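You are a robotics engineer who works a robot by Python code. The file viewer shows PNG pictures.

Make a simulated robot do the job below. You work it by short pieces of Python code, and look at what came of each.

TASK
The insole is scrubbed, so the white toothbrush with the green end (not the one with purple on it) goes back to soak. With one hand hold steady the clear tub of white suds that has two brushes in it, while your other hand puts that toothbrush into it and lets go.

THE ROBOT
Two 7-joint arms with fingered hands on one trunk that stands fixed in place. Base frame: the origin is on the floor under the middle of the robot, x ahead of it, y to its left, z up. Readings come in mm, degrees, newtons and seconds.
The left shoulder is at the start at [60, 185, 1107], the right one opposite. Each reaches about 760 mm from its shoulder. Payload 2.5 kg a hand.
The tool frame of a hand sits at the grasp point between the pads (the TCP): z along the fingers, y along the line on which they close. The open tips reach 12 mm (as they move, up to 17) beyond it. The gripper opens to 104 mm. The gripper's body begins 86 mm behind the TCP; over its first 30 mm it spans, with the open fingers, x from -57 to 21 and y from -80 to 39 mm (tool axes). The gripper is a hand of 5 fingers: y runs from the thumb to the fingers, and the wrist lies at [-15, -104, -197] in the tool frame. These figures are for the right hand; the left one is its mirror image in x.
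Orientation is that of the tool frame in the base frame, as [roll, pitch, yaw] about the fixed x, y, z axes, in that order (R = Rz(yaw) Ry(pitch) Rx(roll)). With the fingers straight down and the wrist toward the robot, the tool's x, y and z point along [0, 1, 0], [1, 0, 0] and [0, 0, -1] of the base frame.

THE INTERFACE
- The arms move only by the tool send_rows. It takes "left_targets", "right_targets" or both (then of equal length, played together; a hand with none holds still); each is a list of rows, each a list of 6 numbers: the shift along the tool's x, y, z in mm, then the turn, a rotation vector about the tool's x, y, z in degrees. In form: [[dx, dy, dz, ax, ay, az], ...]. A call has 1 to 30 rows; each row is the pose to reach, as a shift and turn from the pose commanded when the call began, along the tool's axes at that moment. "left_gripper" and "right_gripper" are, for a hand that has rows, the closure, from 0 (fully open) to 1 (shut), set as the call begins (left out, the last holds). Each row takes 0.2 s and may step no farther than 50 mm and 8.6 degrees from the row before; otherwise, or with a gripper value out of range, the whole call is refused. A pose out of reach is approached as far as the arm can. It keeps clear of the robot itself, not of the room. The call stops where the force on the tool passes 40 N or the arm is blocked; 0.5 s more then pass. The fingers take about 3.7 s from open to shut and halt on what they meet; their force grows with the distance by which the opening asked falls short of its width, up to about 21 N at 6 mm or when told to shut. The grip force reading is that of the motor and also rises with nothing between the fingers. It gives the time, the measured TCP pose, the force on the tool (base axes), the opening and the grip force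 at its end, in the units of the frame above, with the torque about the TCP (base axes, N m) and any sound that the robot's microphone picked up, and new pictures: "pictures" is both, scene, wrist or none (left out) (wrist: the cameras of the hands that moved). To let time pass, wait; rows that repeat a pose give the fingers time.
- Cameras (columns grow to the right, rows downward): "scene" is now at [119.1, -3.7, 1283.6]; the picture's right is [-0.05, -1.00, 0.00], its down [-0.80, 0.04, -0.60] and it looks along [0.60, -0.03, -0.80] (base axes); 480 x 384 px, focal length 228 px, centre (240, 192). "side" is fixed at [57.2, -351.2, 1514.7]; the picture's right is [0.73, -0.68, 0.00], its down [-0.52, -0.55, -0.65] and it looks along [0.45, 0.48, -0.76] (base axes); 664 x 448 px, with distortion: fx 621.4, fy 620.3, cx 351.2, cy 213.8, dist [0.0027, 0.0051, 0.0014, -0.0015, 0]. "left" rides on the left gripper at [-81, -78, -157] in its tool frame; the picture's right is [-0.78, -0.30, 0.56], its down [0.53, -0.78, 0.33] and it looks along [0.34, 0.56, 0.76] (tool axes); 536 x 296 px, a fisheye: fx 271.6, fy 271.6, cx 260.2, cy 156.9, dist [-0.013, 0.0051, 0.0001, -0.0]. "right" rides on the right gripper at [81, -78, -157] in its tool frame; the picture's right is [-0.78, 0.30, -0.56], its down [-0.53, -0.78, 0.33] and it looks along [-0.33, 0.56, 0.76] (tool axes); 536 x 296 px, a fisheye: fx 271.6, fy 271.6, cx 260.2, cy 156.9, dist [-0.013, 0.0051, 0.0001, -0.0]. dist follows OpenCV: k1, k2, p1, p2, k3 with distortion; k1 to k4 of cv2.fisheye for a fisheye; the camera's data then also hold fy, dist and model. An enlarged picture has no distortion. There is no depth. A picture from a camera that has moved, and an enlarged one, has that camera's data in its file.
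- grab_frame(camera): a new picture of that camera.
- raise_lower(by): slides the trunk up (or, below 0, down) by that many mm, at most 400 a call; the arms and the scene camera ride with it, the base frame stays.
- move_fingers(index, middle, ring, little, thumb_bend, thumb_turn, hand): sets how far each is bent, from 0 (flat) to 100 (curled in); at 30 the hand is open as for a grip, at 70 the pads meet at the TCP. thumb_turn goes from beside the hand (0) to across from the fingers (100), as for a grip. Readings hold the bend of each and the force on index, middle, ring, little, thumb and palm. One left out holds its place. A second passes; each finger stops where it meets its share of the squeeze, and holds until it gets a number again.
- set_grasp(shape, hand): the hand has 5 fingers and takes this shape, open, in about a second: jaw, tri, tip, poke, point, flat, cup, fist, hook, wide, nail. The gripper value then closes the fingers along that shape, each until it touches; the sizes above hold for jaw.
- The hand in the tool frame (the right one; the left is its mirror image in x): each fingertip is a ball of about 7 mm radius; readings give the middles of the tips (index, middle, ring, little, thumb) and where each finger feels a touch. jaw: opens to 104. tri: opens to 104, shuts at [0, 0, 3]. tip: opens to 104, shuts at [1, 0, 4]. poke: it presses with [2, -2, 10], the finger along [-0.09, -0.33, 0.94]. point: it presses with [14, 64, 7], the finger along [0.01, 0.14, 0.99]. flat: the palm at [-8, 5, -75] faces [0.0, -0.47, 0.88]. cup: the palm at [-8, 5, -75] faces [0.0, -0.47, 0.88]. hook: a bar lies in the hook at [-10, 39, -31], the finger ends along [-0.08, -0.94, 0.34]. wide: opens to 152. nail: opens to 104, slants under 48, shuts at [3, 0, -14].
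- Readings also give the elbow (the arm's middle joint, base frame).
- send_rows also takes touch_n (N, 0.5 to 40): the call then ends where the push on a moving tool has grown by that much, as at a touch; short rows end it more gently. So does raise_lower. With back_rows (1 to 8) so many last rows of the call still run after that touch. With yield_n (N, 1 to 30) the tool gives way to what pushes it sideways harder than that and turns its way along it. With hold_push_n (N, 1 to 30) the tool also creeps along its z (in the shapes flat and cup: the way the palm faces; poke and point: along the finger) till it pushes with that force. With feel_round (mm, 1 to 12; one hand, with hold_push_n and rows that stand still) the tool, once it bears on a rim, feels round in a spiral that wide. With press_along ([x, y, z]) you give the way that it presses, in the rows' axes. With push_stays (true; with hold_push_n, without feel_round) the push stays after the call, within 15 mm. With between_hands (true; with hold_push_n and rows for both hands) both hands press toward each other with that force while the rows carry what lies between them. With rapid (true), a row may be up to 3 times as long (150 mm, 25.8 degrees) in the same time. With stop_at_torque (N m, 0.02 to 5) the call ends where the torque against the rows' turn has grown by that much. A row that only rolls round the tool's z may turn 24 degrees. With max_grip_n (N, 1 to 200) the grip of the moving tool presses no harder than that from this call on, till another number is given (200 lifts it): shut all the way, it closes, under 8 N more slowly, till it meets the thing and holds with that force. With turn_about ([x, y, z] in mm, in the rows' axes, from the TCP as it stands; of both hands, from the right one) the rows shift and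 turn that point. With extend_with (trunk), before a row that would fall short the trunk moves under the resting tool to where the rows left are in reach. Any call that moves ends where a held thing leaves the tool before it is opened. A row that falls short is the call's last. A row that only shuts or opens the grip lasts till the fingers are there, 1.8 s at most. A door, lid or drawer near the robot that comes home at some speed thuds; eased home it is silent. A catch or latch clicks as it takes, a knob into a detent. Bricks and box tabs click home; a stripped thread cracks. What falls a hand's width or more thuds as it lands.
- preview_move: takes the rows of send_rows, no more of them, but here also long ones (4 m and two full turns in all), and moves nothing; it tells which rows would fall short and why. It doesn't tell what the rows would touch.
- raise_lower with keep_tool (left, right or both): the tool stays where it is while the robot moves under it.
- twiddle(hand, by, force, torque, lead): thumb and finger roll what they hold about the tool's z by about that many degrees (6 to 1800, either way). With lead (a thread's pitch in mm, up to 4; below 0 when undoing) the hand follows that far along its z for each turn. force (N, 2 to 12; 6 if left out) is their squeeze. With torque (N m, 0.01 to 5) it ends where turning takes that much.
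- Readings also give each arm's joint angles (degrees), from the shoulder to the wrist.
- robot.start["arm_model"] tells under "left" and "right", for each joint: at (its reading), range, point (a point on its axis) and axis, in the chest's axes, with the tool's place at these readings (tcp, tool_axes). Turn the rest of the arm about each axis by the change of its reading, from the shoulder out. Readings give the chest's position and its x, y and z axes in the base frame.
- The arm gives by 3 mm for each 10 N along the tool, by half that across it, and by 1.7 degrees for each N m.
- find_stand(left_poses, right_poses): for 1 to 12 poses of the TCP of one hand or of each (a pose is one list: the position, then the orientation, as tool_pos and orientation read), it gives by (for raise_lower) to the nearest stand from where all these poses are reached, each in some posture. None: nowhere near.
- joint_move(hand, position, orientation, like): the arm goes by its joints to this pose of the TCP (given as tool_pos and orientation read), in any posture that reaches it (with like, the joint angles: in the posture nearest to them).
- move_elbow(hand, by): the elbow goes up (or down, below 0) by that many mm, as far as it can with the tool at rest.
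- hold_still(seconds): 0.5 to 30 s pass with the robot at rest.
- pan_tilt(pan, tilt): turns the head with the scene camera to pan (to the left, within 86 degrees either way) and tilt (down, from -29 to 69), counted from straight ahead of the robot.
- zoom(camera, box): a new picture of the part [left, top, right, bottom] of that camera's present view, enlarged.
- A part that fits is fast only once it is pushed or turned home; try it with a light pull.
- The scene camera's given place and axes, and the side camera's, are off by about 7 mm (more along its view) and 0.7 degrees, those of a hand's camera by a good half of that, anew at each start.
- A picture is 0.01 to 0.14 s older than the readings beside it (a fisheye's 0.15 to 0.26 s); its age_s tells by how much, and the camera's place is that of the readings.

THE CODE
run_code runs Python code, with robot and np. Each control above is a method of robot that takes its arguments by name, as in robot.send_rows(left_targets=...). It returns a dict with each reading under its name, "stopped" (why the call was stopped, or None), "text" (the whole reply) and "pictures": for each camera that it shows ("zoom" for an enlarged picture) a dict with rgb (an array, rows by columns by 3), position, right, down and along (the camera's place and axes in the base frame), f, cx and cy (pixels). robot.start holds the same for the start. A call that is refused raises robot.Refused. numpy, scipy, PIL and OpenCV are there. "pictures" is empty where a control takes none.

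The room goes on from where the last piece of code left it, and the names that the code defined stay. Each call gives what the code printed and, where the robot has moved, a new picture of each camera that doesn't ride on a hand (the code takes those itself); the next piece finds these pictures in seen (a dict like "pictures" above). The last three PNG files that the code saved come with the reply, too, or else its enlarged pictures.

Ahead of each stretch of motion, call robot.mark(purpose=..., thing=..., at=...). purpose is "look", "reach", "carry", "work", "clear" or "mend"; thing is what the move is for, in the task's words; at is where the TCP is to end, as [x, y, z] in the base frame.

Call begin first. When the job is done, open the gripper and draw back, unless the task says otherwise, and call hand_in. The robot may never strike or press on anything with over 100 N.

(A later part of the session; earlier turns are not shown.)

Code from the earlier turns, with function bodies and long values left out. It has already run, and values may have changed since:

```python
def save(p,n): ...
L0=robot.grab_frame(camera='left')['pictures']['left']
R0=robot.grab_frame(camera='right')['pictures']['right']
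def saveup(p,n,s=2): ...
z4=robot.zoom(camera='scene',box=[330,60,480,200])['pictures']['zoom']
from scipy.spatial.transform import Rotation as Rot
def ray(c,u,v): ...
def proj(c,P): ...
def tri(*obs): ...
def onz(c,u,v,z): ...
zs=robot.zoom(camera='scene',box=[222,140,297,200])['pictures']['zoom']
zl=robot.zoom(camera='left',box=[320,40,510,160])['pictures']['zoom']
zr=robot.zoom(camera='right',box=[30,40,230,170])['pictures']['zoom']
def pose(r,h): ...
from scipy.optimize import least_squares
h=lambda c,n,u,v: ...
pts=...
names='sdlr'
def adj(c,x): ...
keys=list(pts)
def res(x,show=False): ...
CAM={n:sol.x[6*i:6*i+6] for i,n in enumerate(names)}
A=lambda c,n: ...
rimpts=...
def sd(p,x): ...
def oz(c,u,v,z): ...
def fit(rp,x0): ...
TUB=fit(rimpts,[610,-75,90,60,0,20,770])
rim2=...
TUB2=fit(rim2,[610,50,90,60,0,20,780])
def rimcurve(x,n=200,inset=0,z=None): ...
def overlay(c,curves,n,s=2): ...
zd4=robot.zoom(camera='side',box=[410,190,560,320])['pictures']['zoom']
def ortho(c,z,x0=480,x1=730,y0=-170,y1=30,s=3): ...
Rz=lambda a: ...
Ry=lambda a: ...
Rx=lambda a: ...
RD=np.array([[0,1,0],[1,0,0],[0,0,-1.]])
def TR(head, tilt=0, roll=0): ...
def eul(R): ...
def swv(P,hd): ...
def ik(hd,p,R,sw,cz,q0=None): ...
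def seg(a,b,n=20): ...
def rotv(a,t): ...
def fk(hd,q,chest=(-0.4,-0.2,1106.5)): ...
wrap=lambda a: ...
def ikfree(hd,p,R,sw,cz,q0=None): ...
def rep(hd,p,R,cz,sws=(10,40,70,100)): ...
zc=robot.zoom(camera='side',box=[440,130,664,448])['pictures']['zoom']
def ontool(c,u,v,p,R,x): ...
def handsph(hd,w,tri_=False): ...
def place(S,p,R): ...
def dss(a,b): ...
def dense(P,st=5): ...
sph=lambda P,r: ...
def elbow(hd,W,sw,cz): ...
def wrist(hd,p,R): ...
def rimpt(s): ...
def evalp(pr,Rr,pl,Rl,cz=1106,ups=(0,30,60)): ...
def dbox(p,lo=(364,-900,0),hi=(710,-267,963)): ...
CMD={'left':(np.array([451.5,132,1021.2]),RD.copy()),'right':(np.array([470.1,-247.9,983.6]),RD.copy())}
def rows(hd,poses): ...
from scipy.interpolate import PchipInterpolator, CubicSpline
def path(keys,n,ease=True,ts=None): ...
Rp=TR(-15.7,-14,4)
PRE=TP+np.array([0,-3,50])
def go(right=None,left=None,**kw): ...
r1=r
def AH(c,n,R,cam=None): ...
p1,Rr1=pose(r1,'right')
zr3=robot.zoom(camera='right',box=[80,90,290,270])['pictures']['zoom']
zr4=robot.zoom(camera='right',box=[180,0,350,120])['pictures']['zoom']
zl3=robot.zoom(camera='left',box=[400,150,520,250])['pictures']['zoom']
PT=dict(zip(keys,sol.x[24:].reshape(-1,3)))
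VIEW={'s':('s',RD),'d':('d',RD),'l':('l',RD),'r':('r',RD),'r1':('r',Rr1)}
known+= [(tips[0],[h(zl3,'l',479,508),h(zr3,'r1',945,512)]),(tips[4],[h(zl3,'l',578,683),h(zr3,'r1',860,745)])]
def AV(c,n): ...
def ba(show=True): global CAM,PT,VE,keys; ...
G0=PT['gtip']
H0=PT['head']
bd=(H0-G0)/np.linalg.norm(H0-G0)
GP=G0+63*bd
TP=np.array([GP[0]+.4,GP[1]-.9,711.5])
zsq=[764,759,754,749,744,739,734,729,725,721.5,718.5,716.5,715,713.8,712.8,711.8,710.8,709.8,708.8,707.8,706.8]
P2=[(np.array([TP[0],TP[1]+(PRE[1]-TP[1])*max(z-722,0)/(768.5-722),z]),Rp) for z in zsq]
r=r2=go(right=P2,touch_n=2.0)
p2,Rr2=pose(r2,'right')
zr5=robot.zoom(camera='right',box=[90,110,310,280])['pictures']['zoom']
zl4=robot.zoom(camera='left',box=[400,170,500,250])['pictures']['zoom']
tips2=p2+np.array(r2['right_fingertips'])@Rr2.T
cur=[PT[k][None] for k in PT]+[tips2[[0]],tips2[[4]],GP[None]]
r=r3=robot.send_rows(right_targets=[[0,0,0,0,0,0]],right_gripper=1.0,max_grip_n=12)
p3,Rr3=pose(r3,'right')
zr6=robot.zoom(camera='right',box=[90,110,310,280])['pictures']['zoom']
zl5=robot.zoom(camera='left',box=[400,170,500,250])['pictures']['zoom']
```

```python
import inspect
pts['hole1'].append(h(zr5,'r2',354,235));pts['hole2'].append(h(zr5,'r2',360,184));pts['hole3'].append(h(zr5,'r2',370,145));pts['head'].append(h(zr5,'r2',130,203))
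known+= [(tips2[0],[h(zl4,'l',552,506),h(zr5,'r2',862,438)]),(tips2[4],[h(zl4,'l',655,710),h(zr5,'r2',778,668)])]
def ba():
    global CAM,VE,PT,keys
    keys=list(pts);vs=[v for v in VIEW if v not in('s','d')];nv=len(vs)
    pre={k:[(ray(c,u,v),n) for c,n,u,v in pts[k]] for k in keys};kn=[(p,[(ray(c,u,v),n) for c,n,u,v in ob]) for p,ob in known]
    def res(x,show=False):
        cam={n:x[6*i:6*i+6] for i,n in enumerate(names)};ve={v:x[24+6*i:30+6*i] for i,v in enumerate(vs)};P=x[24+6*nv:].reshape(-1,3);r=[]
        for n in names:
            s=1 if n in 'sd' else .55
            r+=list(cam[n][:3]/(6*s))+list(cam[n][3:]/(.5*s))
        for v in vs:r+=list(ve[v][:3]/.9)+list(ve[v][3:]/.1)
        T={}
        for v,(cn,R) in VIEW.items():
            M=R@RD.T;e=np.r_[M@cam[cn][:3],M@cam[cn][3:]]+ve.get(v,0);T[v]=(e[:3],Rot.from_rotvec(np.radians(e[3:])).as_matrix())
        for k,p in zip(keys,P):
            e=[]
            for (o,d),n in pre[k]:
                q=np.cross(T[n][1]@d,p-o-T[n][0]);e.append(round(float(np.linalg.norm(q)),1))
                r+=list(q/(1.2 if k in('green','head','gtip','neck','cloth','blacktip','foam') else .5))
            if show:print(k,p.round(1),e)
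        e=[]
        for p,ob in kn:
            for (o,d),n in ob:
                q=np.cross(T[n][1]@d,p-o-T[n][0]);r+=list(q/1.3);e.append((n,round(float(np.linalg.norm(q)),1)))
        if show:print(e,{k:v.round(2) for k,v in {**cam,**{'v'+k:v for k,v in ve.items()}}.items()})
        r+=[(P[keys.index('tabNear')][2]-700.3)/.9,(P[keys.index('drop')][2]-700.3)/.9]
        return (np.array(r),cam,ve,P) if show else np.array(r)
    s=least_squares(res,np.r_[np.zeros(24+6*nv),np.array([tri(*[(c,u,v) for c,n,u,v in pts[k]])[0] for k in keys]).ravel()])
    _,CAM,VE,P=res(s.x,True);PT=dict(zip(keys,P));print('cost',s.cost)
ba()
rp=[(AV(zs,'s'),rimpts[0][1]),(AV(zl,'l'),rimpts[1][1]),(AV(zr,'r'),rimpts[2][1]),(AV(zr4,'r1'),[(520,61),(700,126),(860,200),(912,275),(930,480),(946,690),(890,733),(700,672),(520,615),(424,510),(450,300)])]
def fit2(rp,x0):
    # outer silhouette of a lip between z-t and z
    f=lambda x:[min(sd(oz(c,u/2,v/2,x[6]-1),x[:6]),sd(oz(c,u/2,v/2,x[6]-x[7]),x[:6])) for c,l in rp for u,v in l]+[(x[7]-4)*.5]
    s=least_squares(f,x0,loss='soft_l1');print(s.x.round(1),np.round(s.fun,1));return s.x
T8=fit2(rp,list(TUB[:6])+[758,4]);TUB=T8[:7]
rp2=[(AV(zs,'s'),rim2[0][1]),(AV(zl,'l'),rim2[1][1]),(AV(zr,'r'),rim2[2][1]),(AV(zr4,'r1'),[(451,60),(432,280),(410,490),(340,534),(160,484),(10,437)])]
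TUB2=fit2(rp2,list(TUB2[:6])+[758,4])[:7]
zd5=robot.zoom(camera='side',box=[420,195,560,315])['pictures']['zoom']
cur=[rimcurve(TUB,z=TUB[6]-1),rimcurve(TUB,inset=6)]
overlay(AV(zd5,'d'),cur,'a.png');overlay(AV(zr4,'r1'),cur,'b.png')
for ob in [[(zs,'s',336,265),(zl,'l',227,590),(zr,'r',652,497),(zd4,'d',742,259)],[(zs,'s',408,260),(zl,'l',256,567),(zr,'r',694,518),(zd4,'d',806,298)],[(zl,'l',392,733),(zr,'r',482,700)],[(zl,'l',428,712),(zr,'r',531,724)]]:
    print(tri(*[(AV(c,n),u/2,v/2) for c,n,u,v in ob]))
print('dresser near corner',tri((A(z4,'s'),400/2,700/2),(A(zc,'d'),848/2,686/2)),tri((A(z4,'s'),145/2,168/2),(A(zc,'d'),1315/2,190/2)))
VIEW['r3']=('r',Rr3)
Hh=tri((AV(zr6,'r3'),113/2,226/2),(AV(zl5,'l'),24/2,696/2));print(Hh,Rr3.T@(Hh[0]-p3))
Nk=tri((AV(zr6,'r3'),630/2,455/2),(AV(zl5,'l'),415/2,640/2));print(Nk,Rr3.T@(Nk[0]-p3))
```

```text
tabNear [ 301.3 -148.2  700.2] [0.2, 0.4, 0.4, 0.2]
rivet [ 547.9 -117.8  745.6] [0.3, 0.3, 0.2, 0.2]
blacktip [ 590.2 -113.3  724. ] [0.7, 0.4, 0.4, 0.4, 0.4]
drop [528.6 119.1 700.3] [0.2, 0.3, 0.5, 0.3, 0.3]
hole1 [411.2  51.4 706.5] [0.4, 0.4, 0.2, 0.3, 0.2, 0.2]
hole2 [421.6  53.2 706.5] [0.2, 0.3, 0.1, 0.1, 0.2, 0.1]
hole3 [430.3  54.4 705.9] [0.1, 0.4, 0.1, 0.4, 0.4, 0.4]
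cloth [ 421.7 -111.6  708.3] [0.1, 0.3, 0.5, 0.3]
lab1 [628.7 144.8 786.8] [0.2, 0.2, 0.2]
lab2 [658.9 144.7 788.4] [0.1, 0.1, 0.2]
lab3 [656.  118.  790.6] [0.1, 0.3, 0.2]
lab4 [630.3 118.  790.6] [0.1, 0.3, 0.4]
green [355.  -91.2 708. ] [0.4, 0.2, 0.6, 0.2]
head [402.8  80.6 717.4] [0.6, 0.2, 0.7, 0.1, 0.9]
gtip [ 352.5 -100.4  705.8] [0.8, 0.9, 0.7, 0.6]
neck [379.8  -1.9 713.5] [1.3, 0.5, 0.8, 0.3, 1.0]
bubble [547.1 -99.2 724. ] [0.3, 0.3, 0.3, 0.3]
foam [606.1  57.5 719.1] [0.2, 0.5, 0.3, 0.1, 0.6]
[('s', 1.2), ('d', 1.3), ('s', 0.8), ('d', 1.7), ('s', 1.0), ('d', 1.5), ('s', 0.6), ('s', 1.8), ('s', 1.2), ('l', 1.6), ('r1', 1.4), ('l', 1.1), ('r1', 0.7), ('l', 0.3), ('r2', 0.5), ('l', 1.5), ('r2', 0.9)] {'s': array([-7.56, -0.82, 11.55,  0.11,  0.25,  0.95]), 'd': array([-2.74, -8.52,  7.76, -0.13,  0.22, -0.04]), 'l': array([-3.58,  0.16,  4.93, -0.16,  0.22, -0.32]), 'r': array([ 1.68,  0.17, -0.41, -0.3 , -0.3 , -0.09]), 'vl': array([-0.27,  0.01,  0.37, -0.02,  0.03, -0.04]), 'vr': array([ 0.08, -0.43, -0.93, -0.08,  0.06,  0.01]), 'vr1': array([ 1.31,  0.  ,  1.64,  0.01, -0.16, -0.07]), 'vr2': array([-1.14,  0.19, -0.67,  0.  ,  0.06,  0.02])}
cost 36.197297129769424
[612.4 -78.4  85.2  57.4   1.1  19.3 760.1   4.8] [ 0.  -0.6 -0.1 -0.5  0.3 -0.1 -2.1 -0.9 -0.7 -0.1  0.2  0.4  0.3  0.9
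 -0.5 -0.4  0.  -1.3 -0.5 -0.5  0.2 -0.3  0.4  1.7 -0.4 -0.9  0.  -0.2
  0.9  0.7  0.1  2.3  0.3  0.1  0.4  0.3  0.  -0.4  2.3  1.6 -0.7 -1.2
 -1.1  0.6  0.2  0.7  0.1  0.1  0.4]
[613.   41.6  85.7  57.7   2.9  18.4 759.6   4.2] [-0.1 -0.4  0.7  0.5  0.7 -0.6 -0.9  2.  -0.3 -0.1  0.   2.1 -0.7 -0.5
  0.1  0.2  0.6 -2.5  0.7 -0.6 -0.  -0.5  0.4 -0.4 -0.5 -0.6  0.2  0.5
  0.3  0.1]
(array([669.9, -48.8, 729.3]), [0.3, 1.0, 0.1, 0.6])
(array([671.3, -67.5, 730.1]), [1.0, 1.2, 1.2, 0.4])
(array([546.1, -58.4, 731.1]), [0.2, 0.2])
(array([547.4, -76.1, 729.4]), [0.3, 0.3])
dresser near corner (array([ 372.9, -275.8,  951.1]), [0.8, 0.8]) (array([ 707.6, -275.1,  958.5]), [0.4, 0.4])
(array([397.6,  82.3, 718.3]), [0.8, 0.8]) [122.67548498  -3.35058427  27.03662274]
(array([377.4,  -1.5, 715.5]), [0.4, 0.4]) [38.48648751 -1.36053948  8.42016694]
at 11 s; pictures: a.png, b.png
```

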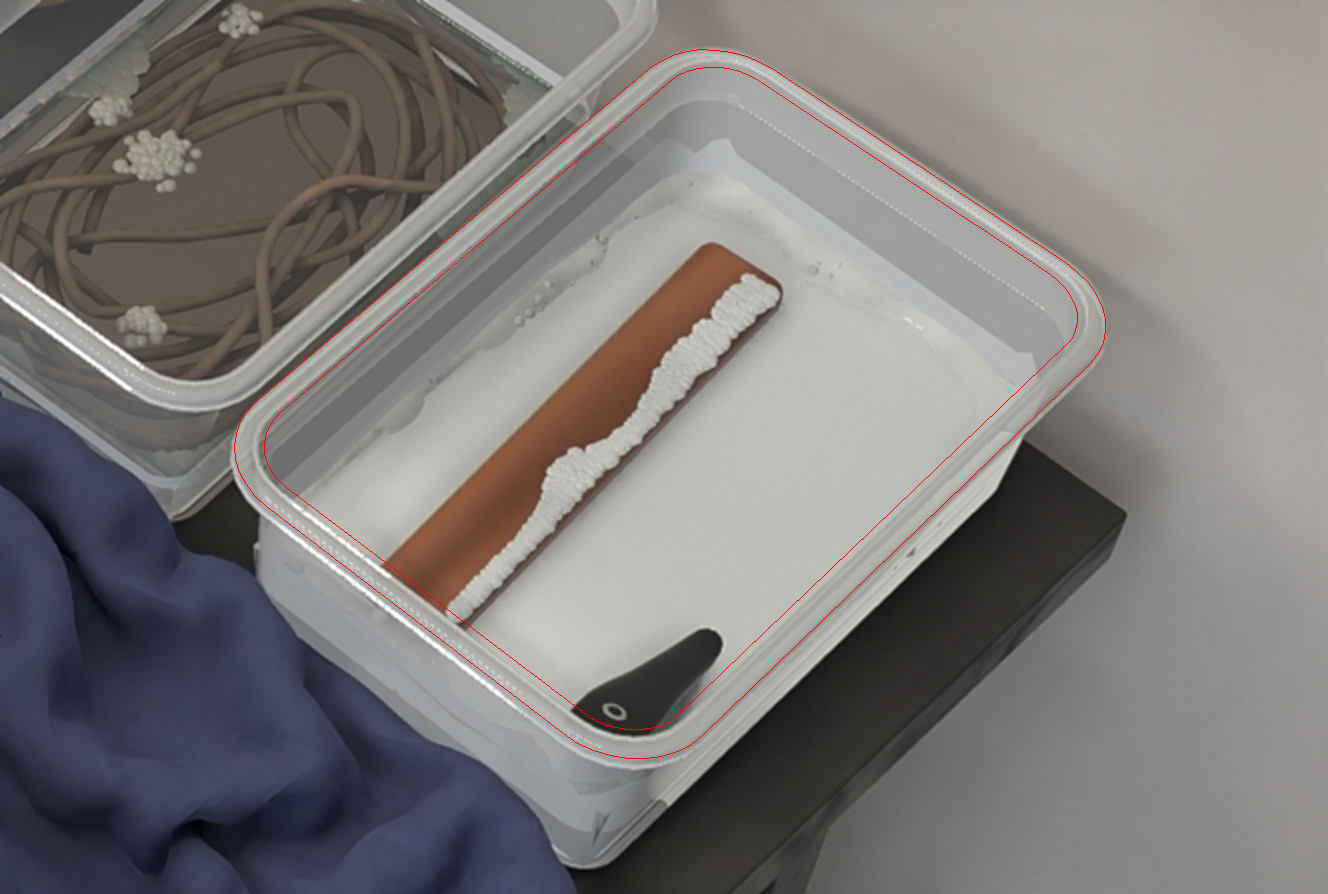

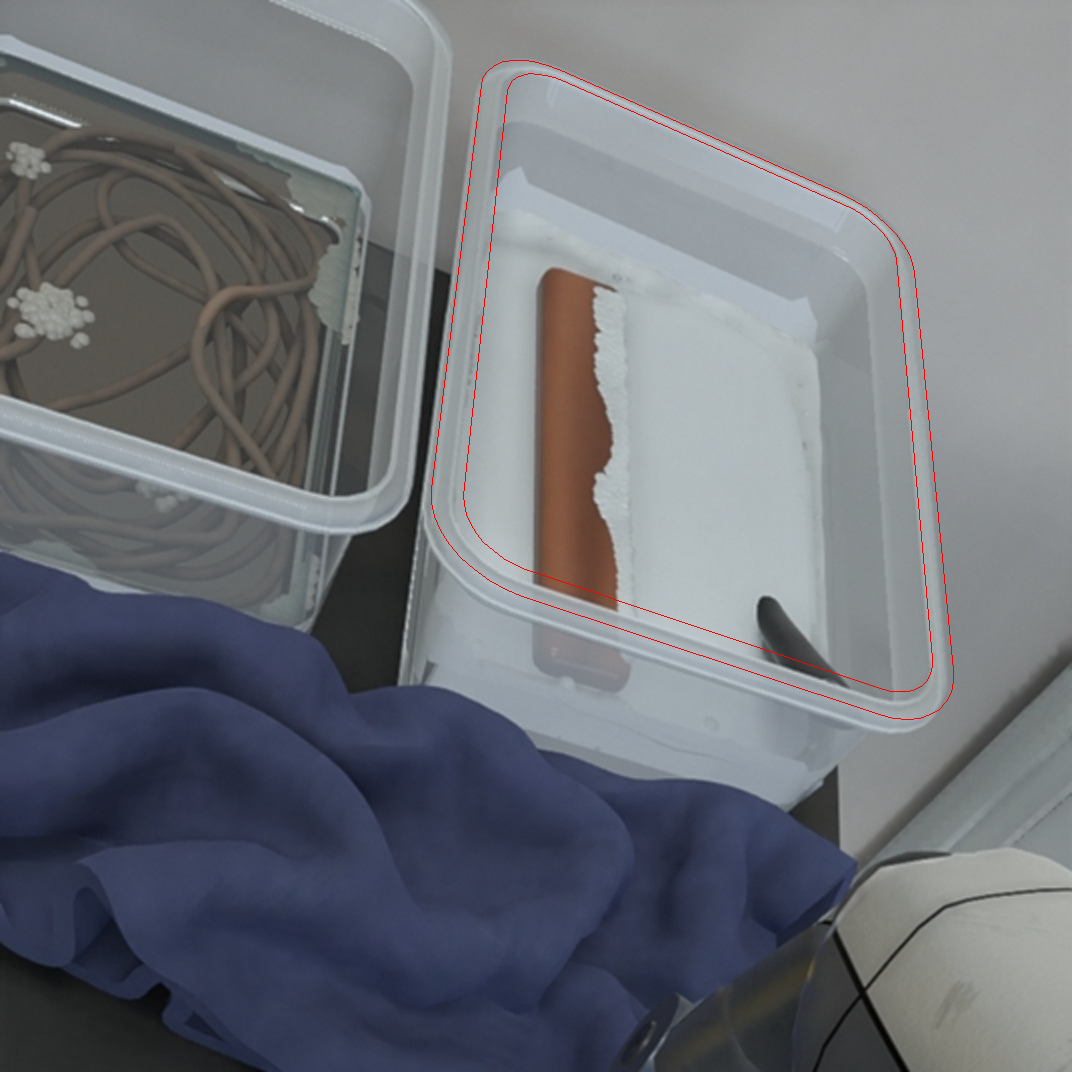

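```python
RIM=sph(dense(rimcurve(TUB,inset=3,z=756.5)),3.2);RIM2=sph(dense(rimcurve(TUB2,inset=3,z=756.5)),3.2)
BROWN=sph(seg([555,-67,721],[661,-59,721]),10);BLACK=sph(seg([539,-118,746],[603,-112,714]),6)
CMD['right']=(np.array([369.6,-40.4,713.6]),Rp)
def timed(keys,n):
    K=np.array(keys,float);f=PchipInterpolator(np.r_[K[0,0]-1,K[:,0],K[-1,0]+1],np.vstack([K[0,1:],K[:,1:],K[-1,1:]]))
    return [(k[:3],TR(*k[3:])) for k in f(np.clip(np.arange(1,n+1),K[0,0],K[-1,0]))]
Rl=TR(1,24,-17);LP=np.array([529.3,-44,750.5])-3.5*Rl[:,2];LPRE=LP+np.array([-3,8,32]);print(LP,LPRE)
Rrel=TR(-88,1,16);REL=np.array([556,-91,761.]);HOV=np.array([553,-98,835.])
N=28
PR=timed([[0,369.6,-40.4,713.6,-15.7,-14,4],[4,373,-42,745,-17,-13,5],[8,400,-58,795,-32,-9,10],[13,465,-85,828,-60,-4,15],[18,530,-97,835,-82,-1,16],[22,*HOV,-88,0,16]],N)
PL=timed([[6,451.5,132,1021.2,0,0,0],[13,462,128,930,0,9,-6],[19,490,75,828,1,20,-14],[24,518,-8,794,1,24,-17],[28,*LPRE,1,24,-17]],N)
BR=sph(np.vstack([seg([-62,1.7,-7.5],[123,-3.4,27],20),seg([95,-3,30],[118,-3,35],4)]),6.5)
def check(PR,PL,wl=None,br=True,wr=8):
    for i,((pr,Rr),(pl,Rl_)) in enumerate(zip(PR,PL)):
        W=wrist('right',pr,Rr);WL=wrist('left',pl,Rl_)
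        Rh=place(np.vstack([handsph('right',wr),BR]) if br else handsph('right',wr),pr,Rr);Lh=place(handsph('left',wl if wl is not None else max(26,104-5.6*i)),pl,Rl_)
        Ra=np.vstack([Rh]+[sph(seg(elbow('right',W,sw,1106)[0],W,8),38) for sw in(40,90)]);La=np.vstack([Lh]+[sph(seg(elbow('left',WL,sw,1106)[0],WL,8),38) for sw in(30,90)])
        print(i+1,pr.round(0),pl.round(0),'hh',dss(Ra,La).min().round(0),'dr',[int(dbox(seg(elbow('right',W,sw,1106)[0],W)).min()) for sw in(50,70,90)],'reach',int(elbow('right',W,0,1106)[1]),'Rrim',dss(Rh,np.vstack([RIM,RIM2,BLACK,BROWN])).min().round(0),'Lrim',dss(Lh,np.vstack([RIM,RIM2,BROWN])).min().round(0))
check(PR,PL)
check([(HOV+(REL-HOV)*t,Rrel) for t in np.linspace(0,1,6)],[(LP,Rl)]*6,4)
print(robot.preview_move(right_targets=rows('right',PR+[PR[-1],(REL,Rrel)]),left_targets=rows('left',PL+[(LP,Rl)]*2))['text'])
def steps(hd,P):
    Q=[CMD[hd]]+P;return max(np.linalg.norm(b[0]-a[0]) for a,b in zip(Q,Q[1:])),max(np.degrees(Rot.from_matrix(a[1].T@b[1]).magnitude()) for a,b in zip(Q,Q[1:]))
print(steps('right',PR),steps('left',PL))
```

```text
[528.25309562 -42.65669176 753.55769753] [525.25309562 -34.65669176 785.55769753]
1 [370. -41. 717.] [ 452.  132. 1021.] hh 150.0 dr [162, 129, 96] reach 303 Rrim 114.0 Lrim 255.0
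2 [371. -41. 724.] [ 452.  132. 1021.] hh 145.0 dr [161, 127, 96] reach 299 Rrim 113.0 Lrim 255.0
3 [372. -41. 735.] [ 452.  132. 1021.] hh 139.0 dr [158, 124, 96] reach 294 Rrim 112.0 Lrim 256.0
4 [373. -42. 745.] [ 452.  132. 1021.] hh 133.0 dr [154, 121, 96] reach 290 Rrim 112.0 Lrim 256.0
5 [376. -44. 757.] [ 452.  132. 1021.] hh 124.0 dr [149, 115, 96] reach 288 Rrim 107.0 Lrim 256.0
6 [383. -48. 770.] [ 452.  132. 1021.] hh 111.0 dr [140, 107, 97] reach 289 Rrim 95.0 Lrim 257.0
7 [391. -53. 784.] [ 452.  132. 1018.] hh 99.0 dr [129, 99, 99] reach 294 Rrim 80.0 Lrim 254.0
8 [400. -58. 795.] [ 453.  132. 1009.] hh 90.0 dr [120, 93, 102] reach 302 Rrim 67.0 Lrim 246.0
9 [410. -63. 804.] [454. 131. 996.] hh 88.0 dr [111, 87, 104] reach 313 Rrim 53.0 Lrim 234.0
10 [423. -69. 812.] [456. 131. 980.] hh 93.0 dr [101, 83, 106] reach 328 Rrim 40.0 Lrim 219.0
11 [437. -75. 819.] [458. 130. 963.] hh 93.0 dr [92, 79, 108] reach 345 Rrim 33.0 Lrim 203.0
12 [451. -81. 824.] [460. 129. 946.] hh 85.0 dr [84, 77, 110] reach 363 Rrim 36.0 Lrim 187.0
13 [465. -85. 828.] [462. 128. 930.] hh 84.0 dr [79, 76, 112] reach 381 Rrim 37.0 Lrim 172.0
14 [479. -88. 830.] [465. 125. 913.] hh 87.0 dr [76, 77, 114] reach 399 Rrim 38.0 Lrim 156.0
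15 [493. -91. 832.] [469. 118. 895.] hh 92.0 dr [75, 78, 116] reach 418 Rrim 41.0 Lrim 137.0
16 [508. -94. 834.] [474. 109. 875.] hh 101.0 dr [76, 82, 118] reach 437 Rrim 46.0 Lrim 116.0
17 [520. -96. 835.] [479.  99. 856.] hh 110.0 dr [80, 87, 121] reach 454 Rrim 52.0 Lrim 95.0
18 [530. -97. 835.] [485.  87. 840.] hh 110.0 dr [85, 92, 124] reach 466 Rrim 56.0 Lrim 78.0
19 [538. -97. 835.] [490.  75. 828.] hh 107.0 dr [91, 97, 126] reach 477 Rrim 52.0 Lrim 64.0
20 [545. -98. 835.] [496.  60. 819.] hh 101.0 dr [98, 104, 130] reach 487 Rrim 47.0 Lrim 55.0
21 [551. -98. 835.] [502.  42. 811.] hh 90.0 dr [104, 110, 133] reach 494 Rrim 43.0 Lrim 46.0
22 [553. -98. 835.] [509.  22. 804.] hh 78.0 dr [107, 112, 134] reach 497 Rrim 42.0 Lrim 39.0
23 [553. -98. 835.] [514.   5. 798.] hh 68.0 dr [107, 112, 134] reach 497 Rrim 42.0 Lrim 33.0
24 [553. -98. 835.] [518.  -8. 794.] hh 60.0 dr [107, 112, 134] reach 497 Rrim 42.0 Lrim 29.0
25 [553. -98. 835.] [521. -17. 791.] hh 55.0 dr [107, 112, 134] reach 497 Rrim 42.0 Lrim 26.0
26 [553. -98. 835.] [523. -26. 788.] hh 50.0 dr [107, 112, 134] reach 497 Rrim 42.0 Lrim 23.0
27 [553. -98. 835.] [525. -32. 786.] hh 48.0 dr [107, 112, 134] reach 497 Rrim 42.0 Lrim 22.0
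28 [553. -98. 835.] [525. -35. 786.] hh 47.0 dr [107, 112, 134] reach 497 Rrim 42.0 Lrim 21.0
1 [553. -98. 835.] [528. -43. 754.] hh 48.0 dr [111, 116, 137] reach 500 Rrim 41.0 Lrim -1.0
2 [554. -97. 820.] [528. -43. 754.] hh 43.0 dr [112, 115, 133] reach 503 Rrim 28.0 Lrim -1.0
3 [554. -95. 805.] [528. -43. 754.] hh 37.0 dr [114, 114, 130] reach 506 Rrim 18.0 Lrim -1.0
4 [555. -94. 791.] [528. -43. 754.] hh 32.0 dr [117, 116, 128] reach 510 Rrim 9.0 Lrim -1.0
5 [555. -92. 776.] [528. -43. 754.] hh 27.0 dr [121, 119, 128] reach 514 Rrim 9.0 Lrim -1.0
6 [556. -91. 761.] [528. -43. 754.] hh 22.0 dr [127, 124, 131] reach 518 Rrim -4.0 Lrim -1.0
every row is in reach
left fingertips at the last pose, as now bent (base frame): [[584.0, -36.0, 767.0], [510.0, -17.0, 790.0], [504.0, 0.0, 790.0], [501.0, 12.0, 790.0], [471.0, -52.0, 736.0]]
right fingertips at the last pose, as now bent (base frame): [[559.0, -99.0, 755.0], [549.0, -102.0, 813.0], [534.0, -102.0, 822.0], [522.0, -103.0, 828.0], [556.0, -79.0, 761.0]]
(np.float64(16.85702333012341), np.float64(6.108484765365284)) (np.float64(22.24667430715383), np.float64(2.643531164590708))
at 11 s; pictures: scene, side
```

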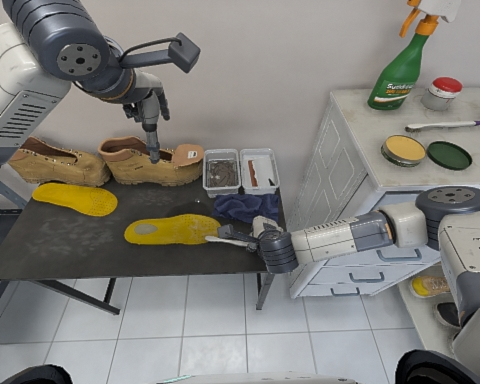

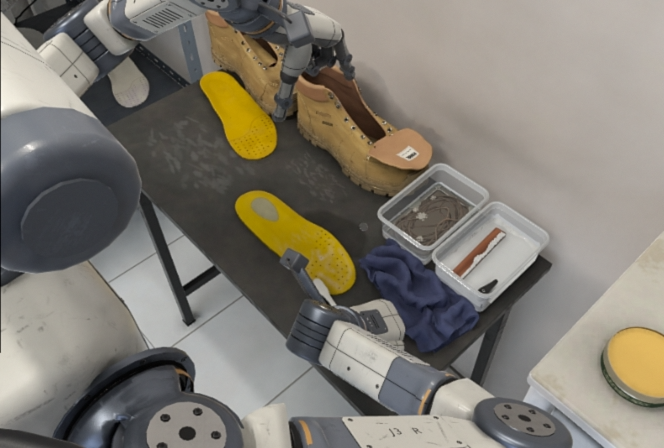

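```python
CMD['right']=(np.array([TP[0],TP[1],713.6]),Rp)
robot.mark(purpose='carry',thing='white toothbrush with the green end',at=[float(v) for v in HOV])
r=r4=go(right=PR,left=PL,left_gripper=0.72)
p4,Rr4=pose(r4,'right');pl4,Rl4=pose(r4,'left');VIEW['r4']=('r',Rr4);VIEW['l4']=('l',Rl4)
R4=robot.grab_frame(camera='right')['pictures']['right'];L4=robot.grab_frame(camera='left')['pictures']['left']
zd6=robot.zoom(camera='side',box=[380,150,580,330])['pictures']['zoom']
cur=[rimcurve(TUB,z=TUB[6]-1),place(BR,p4,Rr4)[[0,19],:3]]
overlay(AV(R4,'r4'),cur,'a.png');overlay(AV(L4,'l4'),cur,'b.png');overlay(AV(zd6,'d'),cur,'c.png')
```

```text
time_s: 17.0
left_tool_pos: [525.5, -34.7, 785.2]
left_orientation: [163.0, 24.1, 90.8]
left_wrist_force: [0.4, 0.2, 1.4]
left_torque: [0.03, 0.0, 0.0]
left_width: 26.7
left_grip_force: 0.0
left_shape: tip
left_bend: [58.0, 93.0, 95.0, 96.0, 59.0, 100.0]
left_finger forces: [0.1, 0.0, 0.0, 0.1, 0.0, 0.0]
left_fingertips: [[-0.4, 20.4, 4.6], [9.3, -4.4, -47.0], [24.7, -7.6, -55.7], [35.8, -7.8, -61.5], [-0.6, -21.5, 2.8]]
left_joint angles: [38.0, 20.0, -62.8, 95.8, -2.4, -57.9, 85.0]
left_elbow: [226.1, 260.6, 906.3]
right_tool_pos: [553.0, -97.8, 836.3]
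right_orientation: [-164.1, -0.2, 2.2]
right_wrist_force: [0.2, -0.1, 0.1]
right_torque: [0.0, 0.03, 0.02]
right_width: 4.7
right_grip_force: 11.6
right_shape: tip
right_bend: [67.0, 100.0, 100.0, 100.0, 68.0, 100.0]
right_finger forces: [11.3, 0.0, 0.0, 0.0, 10.9, 0.1]
right_fingertips: [[3.5, 10.6, 4.0], [-8.2, -1.9, -59.0], [-24.3, -3.6, -65.1], [-37.6, -4.9, -70.5], [1.6, -11.3, 3.5]]
right_touch: [[2.4, 6.0, 5.3], -, -, -, [2.2, -6.4, 5.2]]
right_joint angles: [82.5, 8.9, -87.1, 50.1, -113.3, 99.7, -51.7]
right_elbow: [328.7, -205.4, 1071.9]
left joints allow a turn about the tool's z of: [150.0, -80.0]
right joints allow a turn about the tool's z of: [10.0, -110.0]
trunk travel left (down, up): [-502.0, 438.0]
chest position: [-0.4, -0.2, 1105.9]
chest axes: [[1.0, 0.0, 0.0], [0.0, 1.0, 0.0], [0.0, 0.0, 1.0]]
head pan, tilt: [-2.7, 52.9]
at 17 s; pictures: scene, side, a.png, b.png, c.png
```

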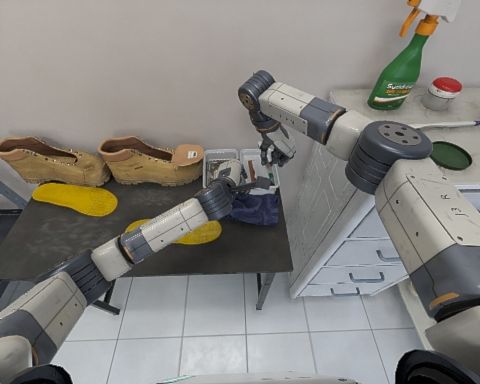

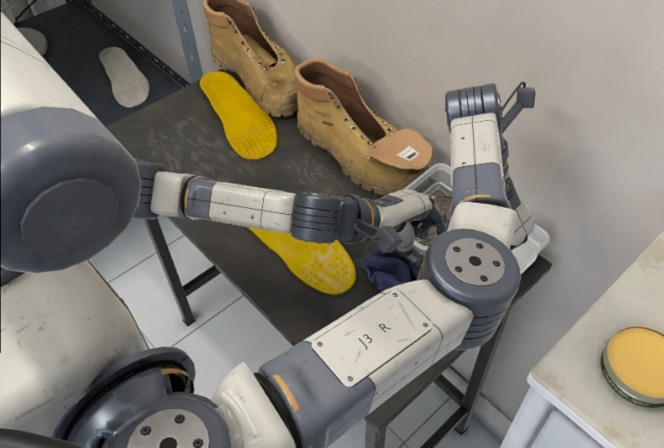

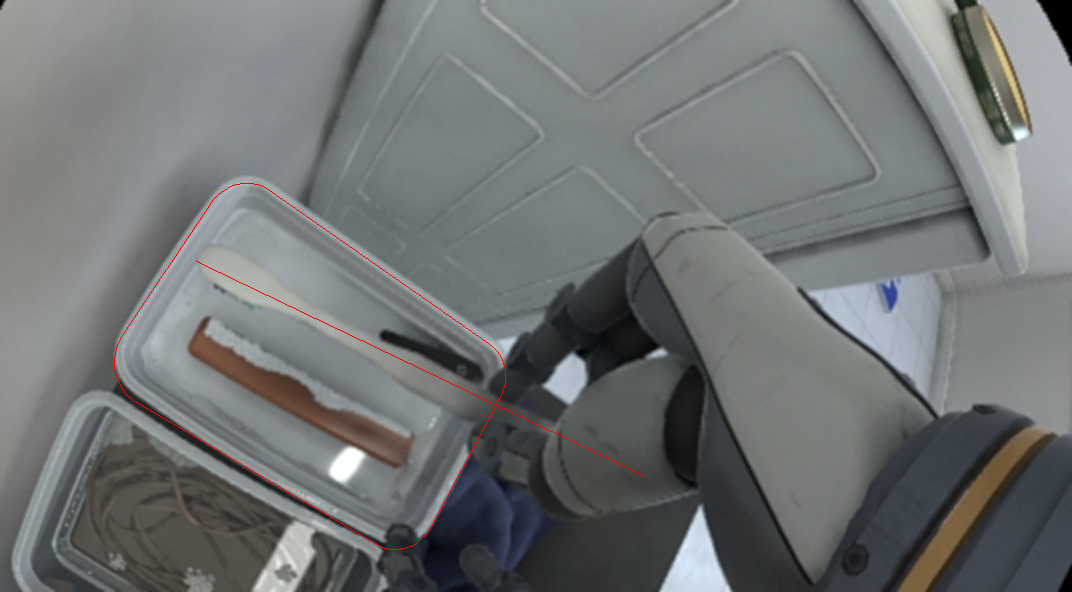

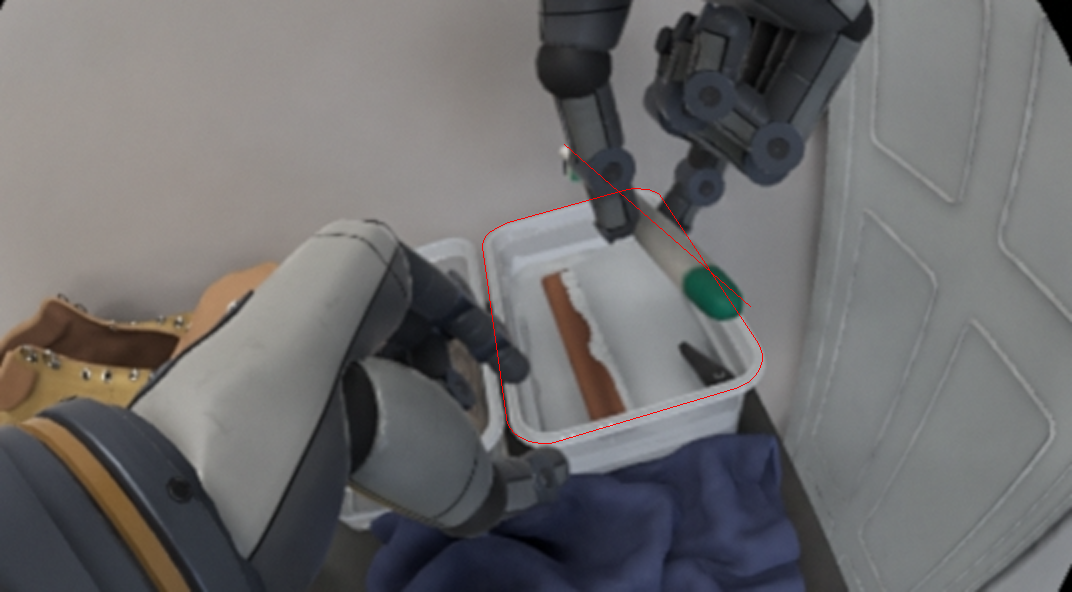

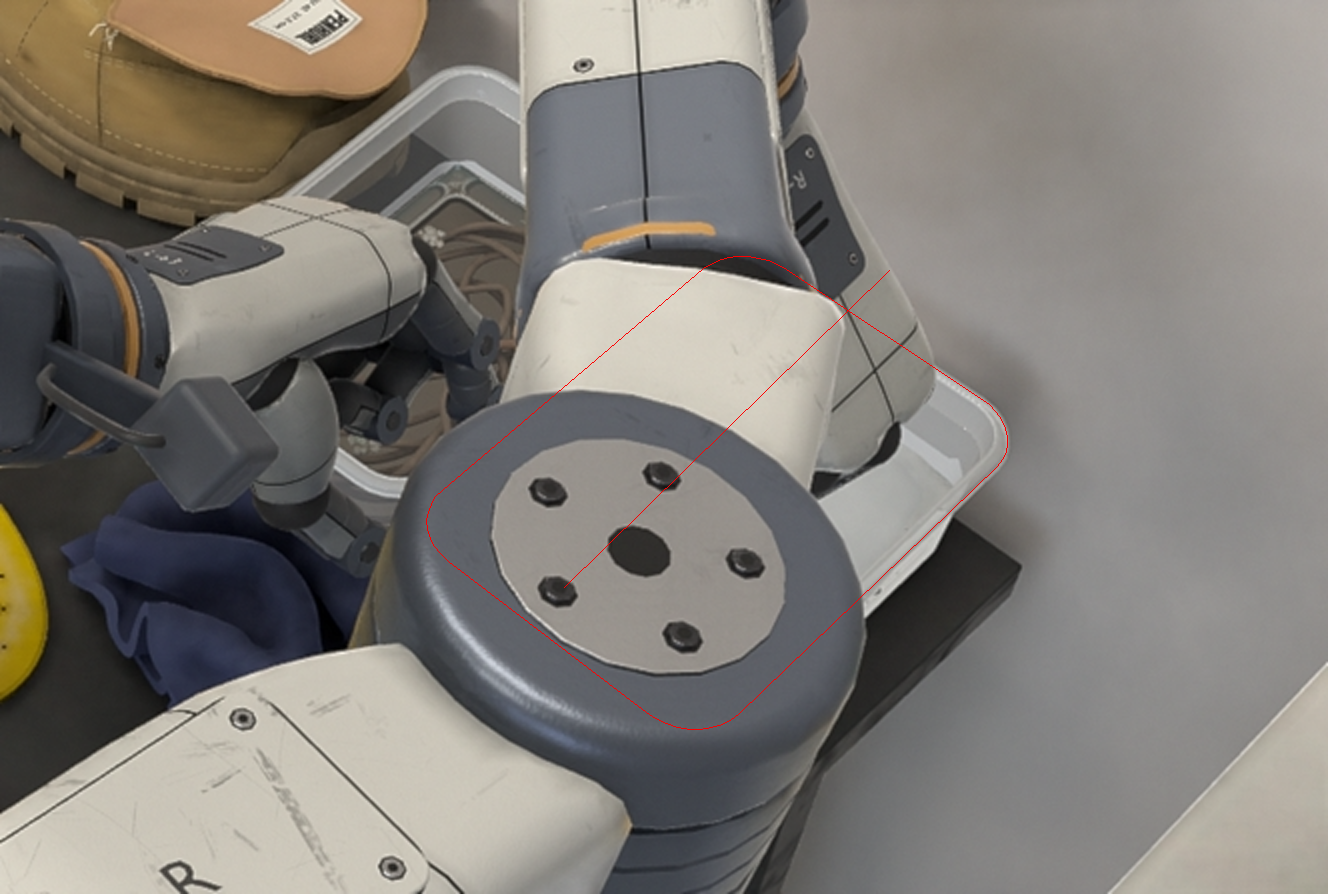

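```python
zr7=robot.zoom(camera='right',box=[120,150,300,296])['pictures']['zoom']
zr8=robot.zoom(camera='right',box=[50,80,200,220])['pictures']['zoom']
zl7=robot.zoom(camera='left',box=[220,60,400,260])['pictures']['zoom']
tl4=pl4+np.array(r4['left_fingertips'])@Rl4.T;tr4=p4+np.array(r4['right_fingertips'])@Rr4.T
cur=[rimcurve(TUB,z=TUB[6]-1),tl4[[0]],tl4[[4]],tr4[[0]],tr4[[4]]]+[PT[k][None] for k in('rivet','bubble','blacktip')]
overlay(AV(zr7,'r4'),cur,'a.png');overlay(AV(zr8,'r4'),cur,'b.png');overlay(AV(zl7,'l4'),cur,'c.png')
```

```text
at 17 s; pictures: a.png, b.png, c.png
```

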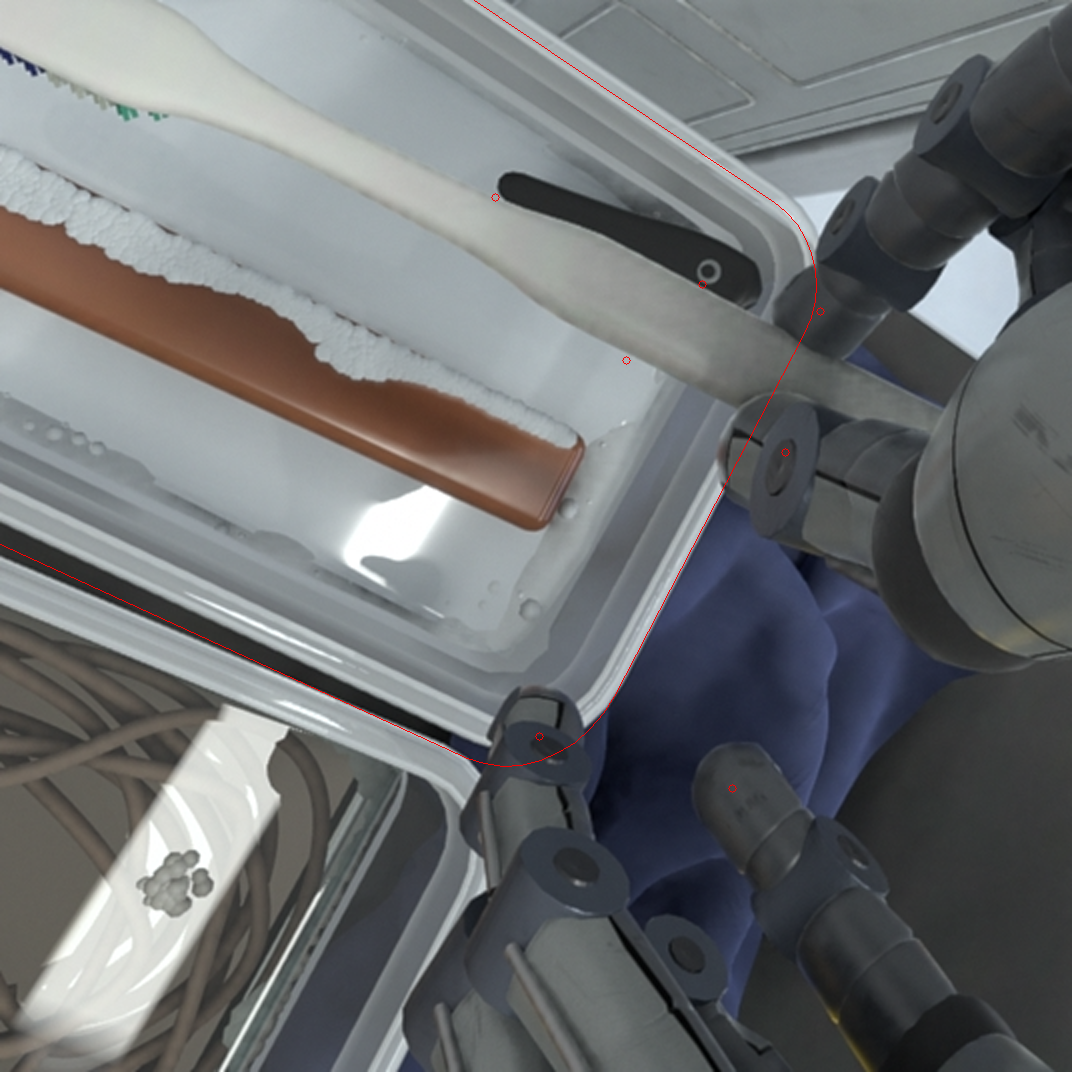

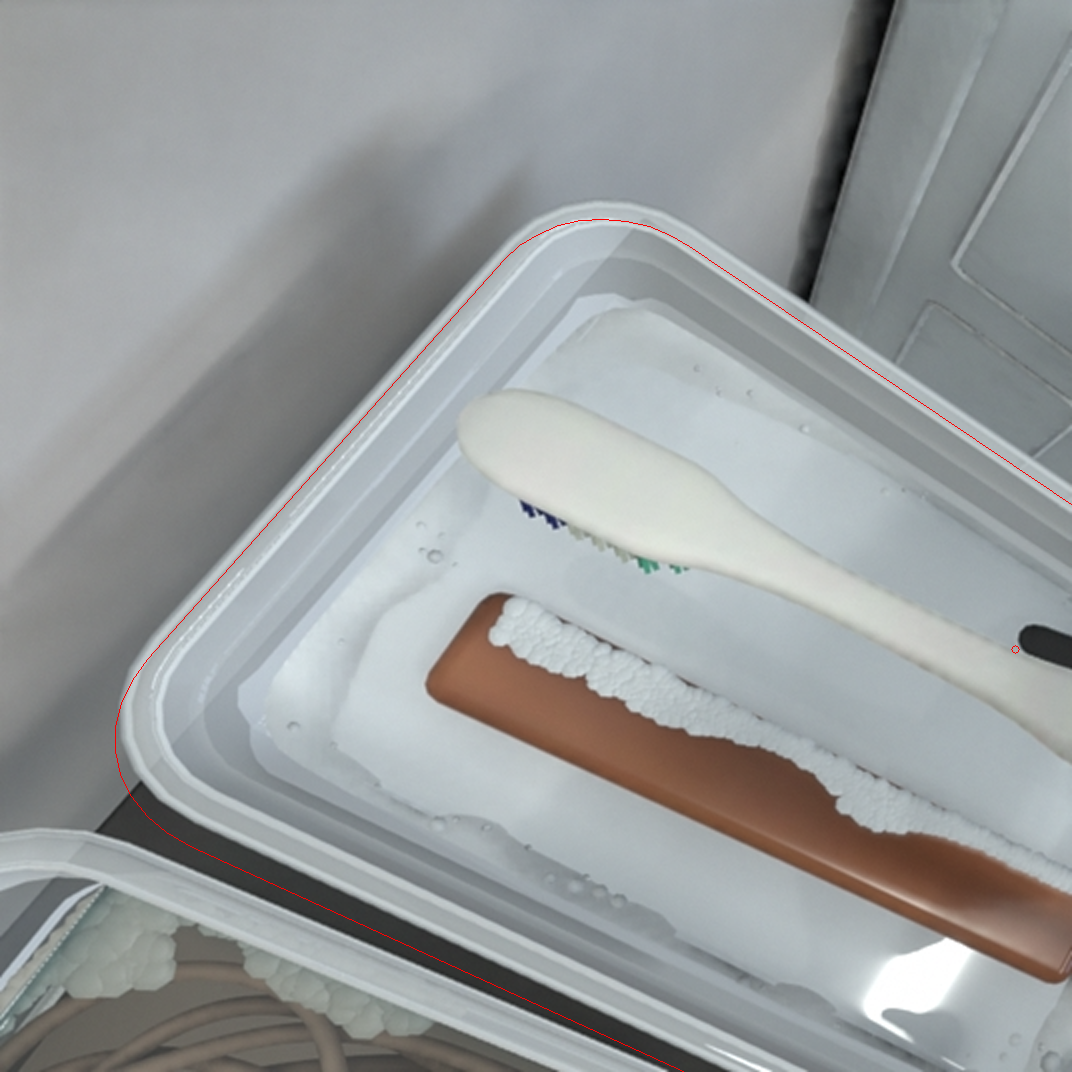

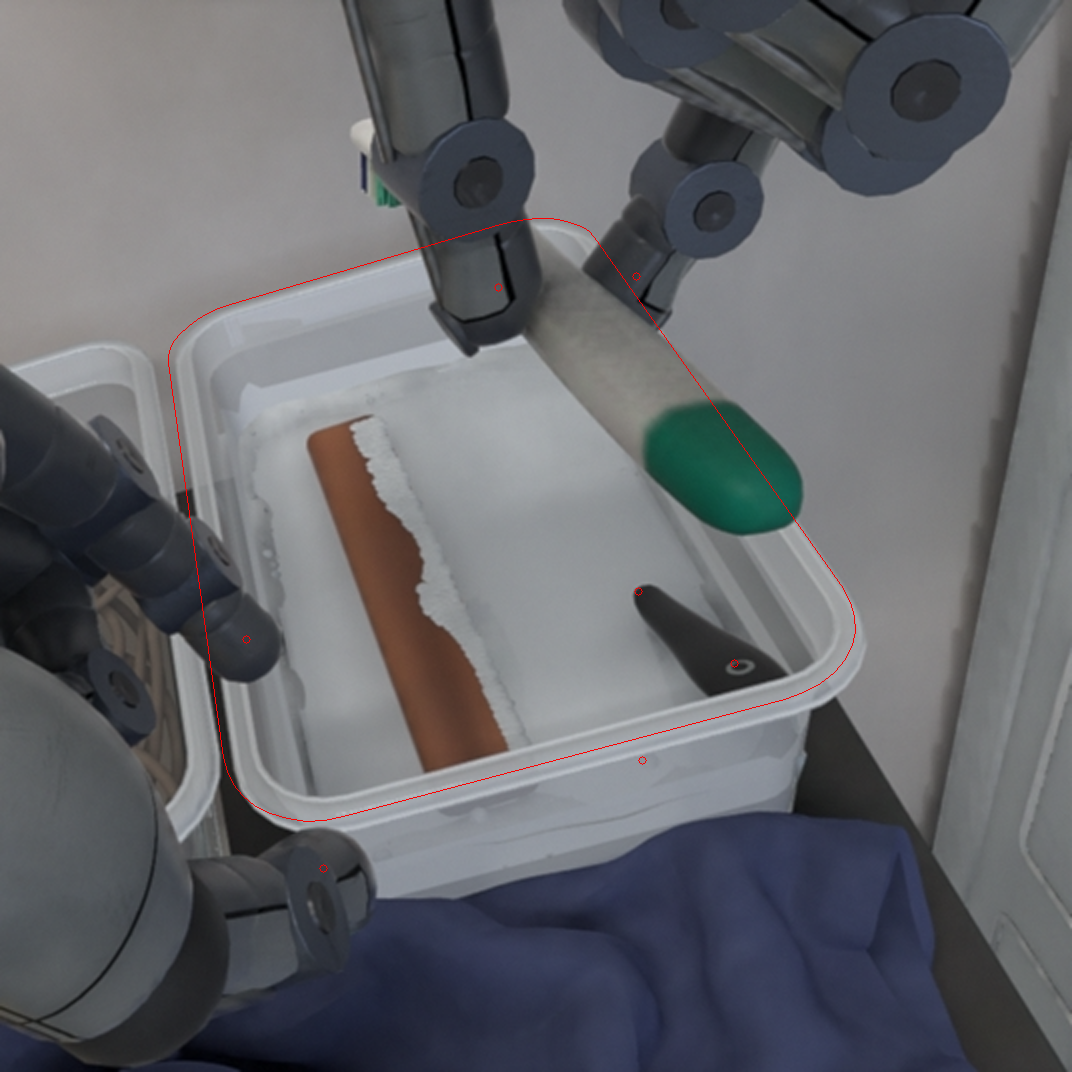

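```python
pts['rivet']+=[h(zr7,'r4',709,271),h(zl7,'l4',740,667)]
pts['blacktip']+=[h(zr7,'r4',506,185),h(zl7,'l4',644,592)]
pts['br1']=[h(zs,'s',336,265),h(zl,'l',227,590),h(zr,'r',652,497),h(zd4,'d',742,259),h(zr8,'r4',429,684),h(zl7,'l4',310,438),h(zr4,'r1',546,272)]
pts['bub2']=[h(zs,'s',404,238),h(zd5,'d',813,269),h(zr8,'r4',435,556),h(zr4,'r1',617,277)]
known+=[(tl4[0],[h(zr7,'r4',538,728),h(zl7,'l4',243,645)]),(tl4[4],[h(zr7,'r4',738,786),h(zl7,'l4',322,876)]),(tr4[0],[h(zl7,'l4',630,282)]),(tr4[4],[h(zl7,'l4',487,295)])]
ba()
rp=[(AV(zs,'s'),rimpts[0][1]),(AV(zl,'l'),rimpts[1][1]),(AV(zr,'r'),rimpts[2][1]),(AV(zr4,'r1'),rp[3][1]),
(AV(zr8,'r4'),[(600,201),(500,257),(330,447),(150,645),(122,720),(175,813),(450,950),(700,1066),(810,302),(1060,473)]),
(AV(zr7,'r4'),[(510,3),(740,159),(819,280),(724,500),(620,697),(440,735),(200,622)]),
(AV(zl7,'l4'),[(230,305),(400,258),(171,355),(200,570),(500,791),(800,712),(864,640),(810,535)])]
T8=fit2(rp,list(T8));TUB=T8[:7]
print('head',tri((AV(zr8,'r4'),460/2,416/2),(AV(zl7,'l4'),366/2,127/2)))
zs7=robot.zoom(camera='scene',box=[225,125,305,205])['pictures']['zoom'];saveup(zs7,'a.png')
```

```text
tabNear [ 300.9 -148.5  700.2] [0.2, 0.4, 0.3, 0.2]
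rivet [ 547.5 -118.8  745.7] [0.2, 0.4, 0.2, 0.1, 0.0, 0.2]
blacktip [ 589.5 -114.5  724.7] [0.5, 0.4, 0.3, 0.4, 0.6, 0.4, 0.2]
drop [529.2 118.2 699.8] [0.2, 0.4, 0.3, 0.3, 0.3]
hole1 [411.5  50.9 705.9] [0.4, 0.4, 0.2, 0.3, 0.2, 0.1]
hole2 [421.9  52.7 705.9] [0.2, 0.3, 0.2, 0.1, 0.2, 0.1]
hole3 [430.7  53.8 705.2] [0.1, 0.4, 0.1, 0.5, 0.4, 0.4]
cloth [ 421.5 -112.3  708.2] [0.2, 0.2, 0.5, 0.3]
lab1 [629.6 144.  786. ] [0.2, 0.3, 0.2]
lab2 [659.9 143.7 787.5] [0.1, 0.1, 0.2]
lab3 [656.9 117.  789.7] [0.1, 0.3, 0.2]
lab4 [631.1 117.1 789.7] [0.1, 0.3, 0.5]
green [354.8 -91.6 707.9] [0.4, 0.3, 0.6, 0.3]
head [403.2  80.2 716.9] [0.6, 0.2, 0.7, 0.1, 0.9]
gtip [ 352.3 -100.8  705.6] [0.8, 0.9, 0.8, 0.6]
neck [379.9  -2.4 713.2] [1.3, 0.5, 0.7, 0.3, 1.1]
bubble [ 547.  -100.2  724. ] [0.4, 0.3, 0.2, 0.3]
foam [606.7  56.5 718.5] [0.2, 0.6, 0.3, 0.1, 0.4]
br1 [670.4 -50.3 728.7] [0.3, 0.7, 0.2, 0.4, 0.6, 0.3, 0.4]
bub2 [682.9 -69.4 726.7] [0.3, 0.2, 0.1, 0.1]
[('s', 1.2), ('d', 1.8), ('s', 1.0), ('d', 1.7), ('s', 1.1), ('d', 1.1), ('s', 0.4), ('s', 1.2), ('s', 1.1), ('l', 2.2), ('r1', 1.6), ('l', 1.5), ('r1', 0.6), ('l', 0.4), ('r2', 0.7), ('l', 1.2), ('r2', 0.8), ('r4', 1.0), ('l4', 0.6), ('r4', 1.5), ('l4', 0.6), ('l4', 0.5), ('l4', 1.3)] {'s': array([-7.49,  1.18, 11.6 , -0.05,  0.26,  0.77]), 'd': array([-3.82, -6.63,  8.54, -0.23,  0.24, -0.23]), 'l': array([-4.07, -0.51,  5.28, -0.1 ,  0.11, -0.45]), 'r': array([ 1.29,  0.14, -0.64, -0.35, -0.31, -0.25]), 'vl': array([-0.57, -0.01,  0.45, -0.04,  0.02, -0.08]), 'vr': array([ 0.07, -0.52, -0.76, -0.09,  0.06, -0.01]), 'vr1': array([ 1.65, -0.1 ,  1.97,  0.  , -0.2 , -0.12]), 'vr2': array([-0.65,  0.02, -0.64, -0.  ,  0.04,  0.01]), 'vr3': array([-0.,  0.,  0., -0.,  0.,  0.]), 'vr4': array([-0.  ,  0.99, -0.34,  0.07, -0.01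,  0.04]), 'vl4': array([ 0.27, -0.01,  0.03,  0.02,  0.  ,  0.03])}
cost 45.746010208464064
[612.1 -79.5  85.5  57.8   0.9  20.1 760.3   4.3] [-0.3 -0.9 -0.6 -0.8  0.  -0.4 -1.9 -0.8 -0.8 -0.4 -0.2  0.   0.2  0.8
 -0.3 -0.6  0.4 -0.6 -0.5 -0.5  0.1 -0.7  0.2  1.2 -0.4 -0.6 -0.4 -0.6
  0.6  0.7 -0.1  2.2  0.4 -0.2  0.1 -0.2 -0.6 -0.9  1.8  1.4 -0.8 -1.4
 -1.1  0.9  0.5  1.  -0.1 -0.3  0.4 -0.  -0.   0.3  0.4 -0.   0.6  0.7
  0.4  0.4 -0.1  0.2 -1.1  0.9  1.   0.8  0.5  1.5 -0.4  0.5 -0.1 -0.3
 -0.1  0.6  0.1  0.1]
head (array([676.5, -83.4, 808.3]), [0.1, 0.1])
at 17 s; pictures: a.png
```

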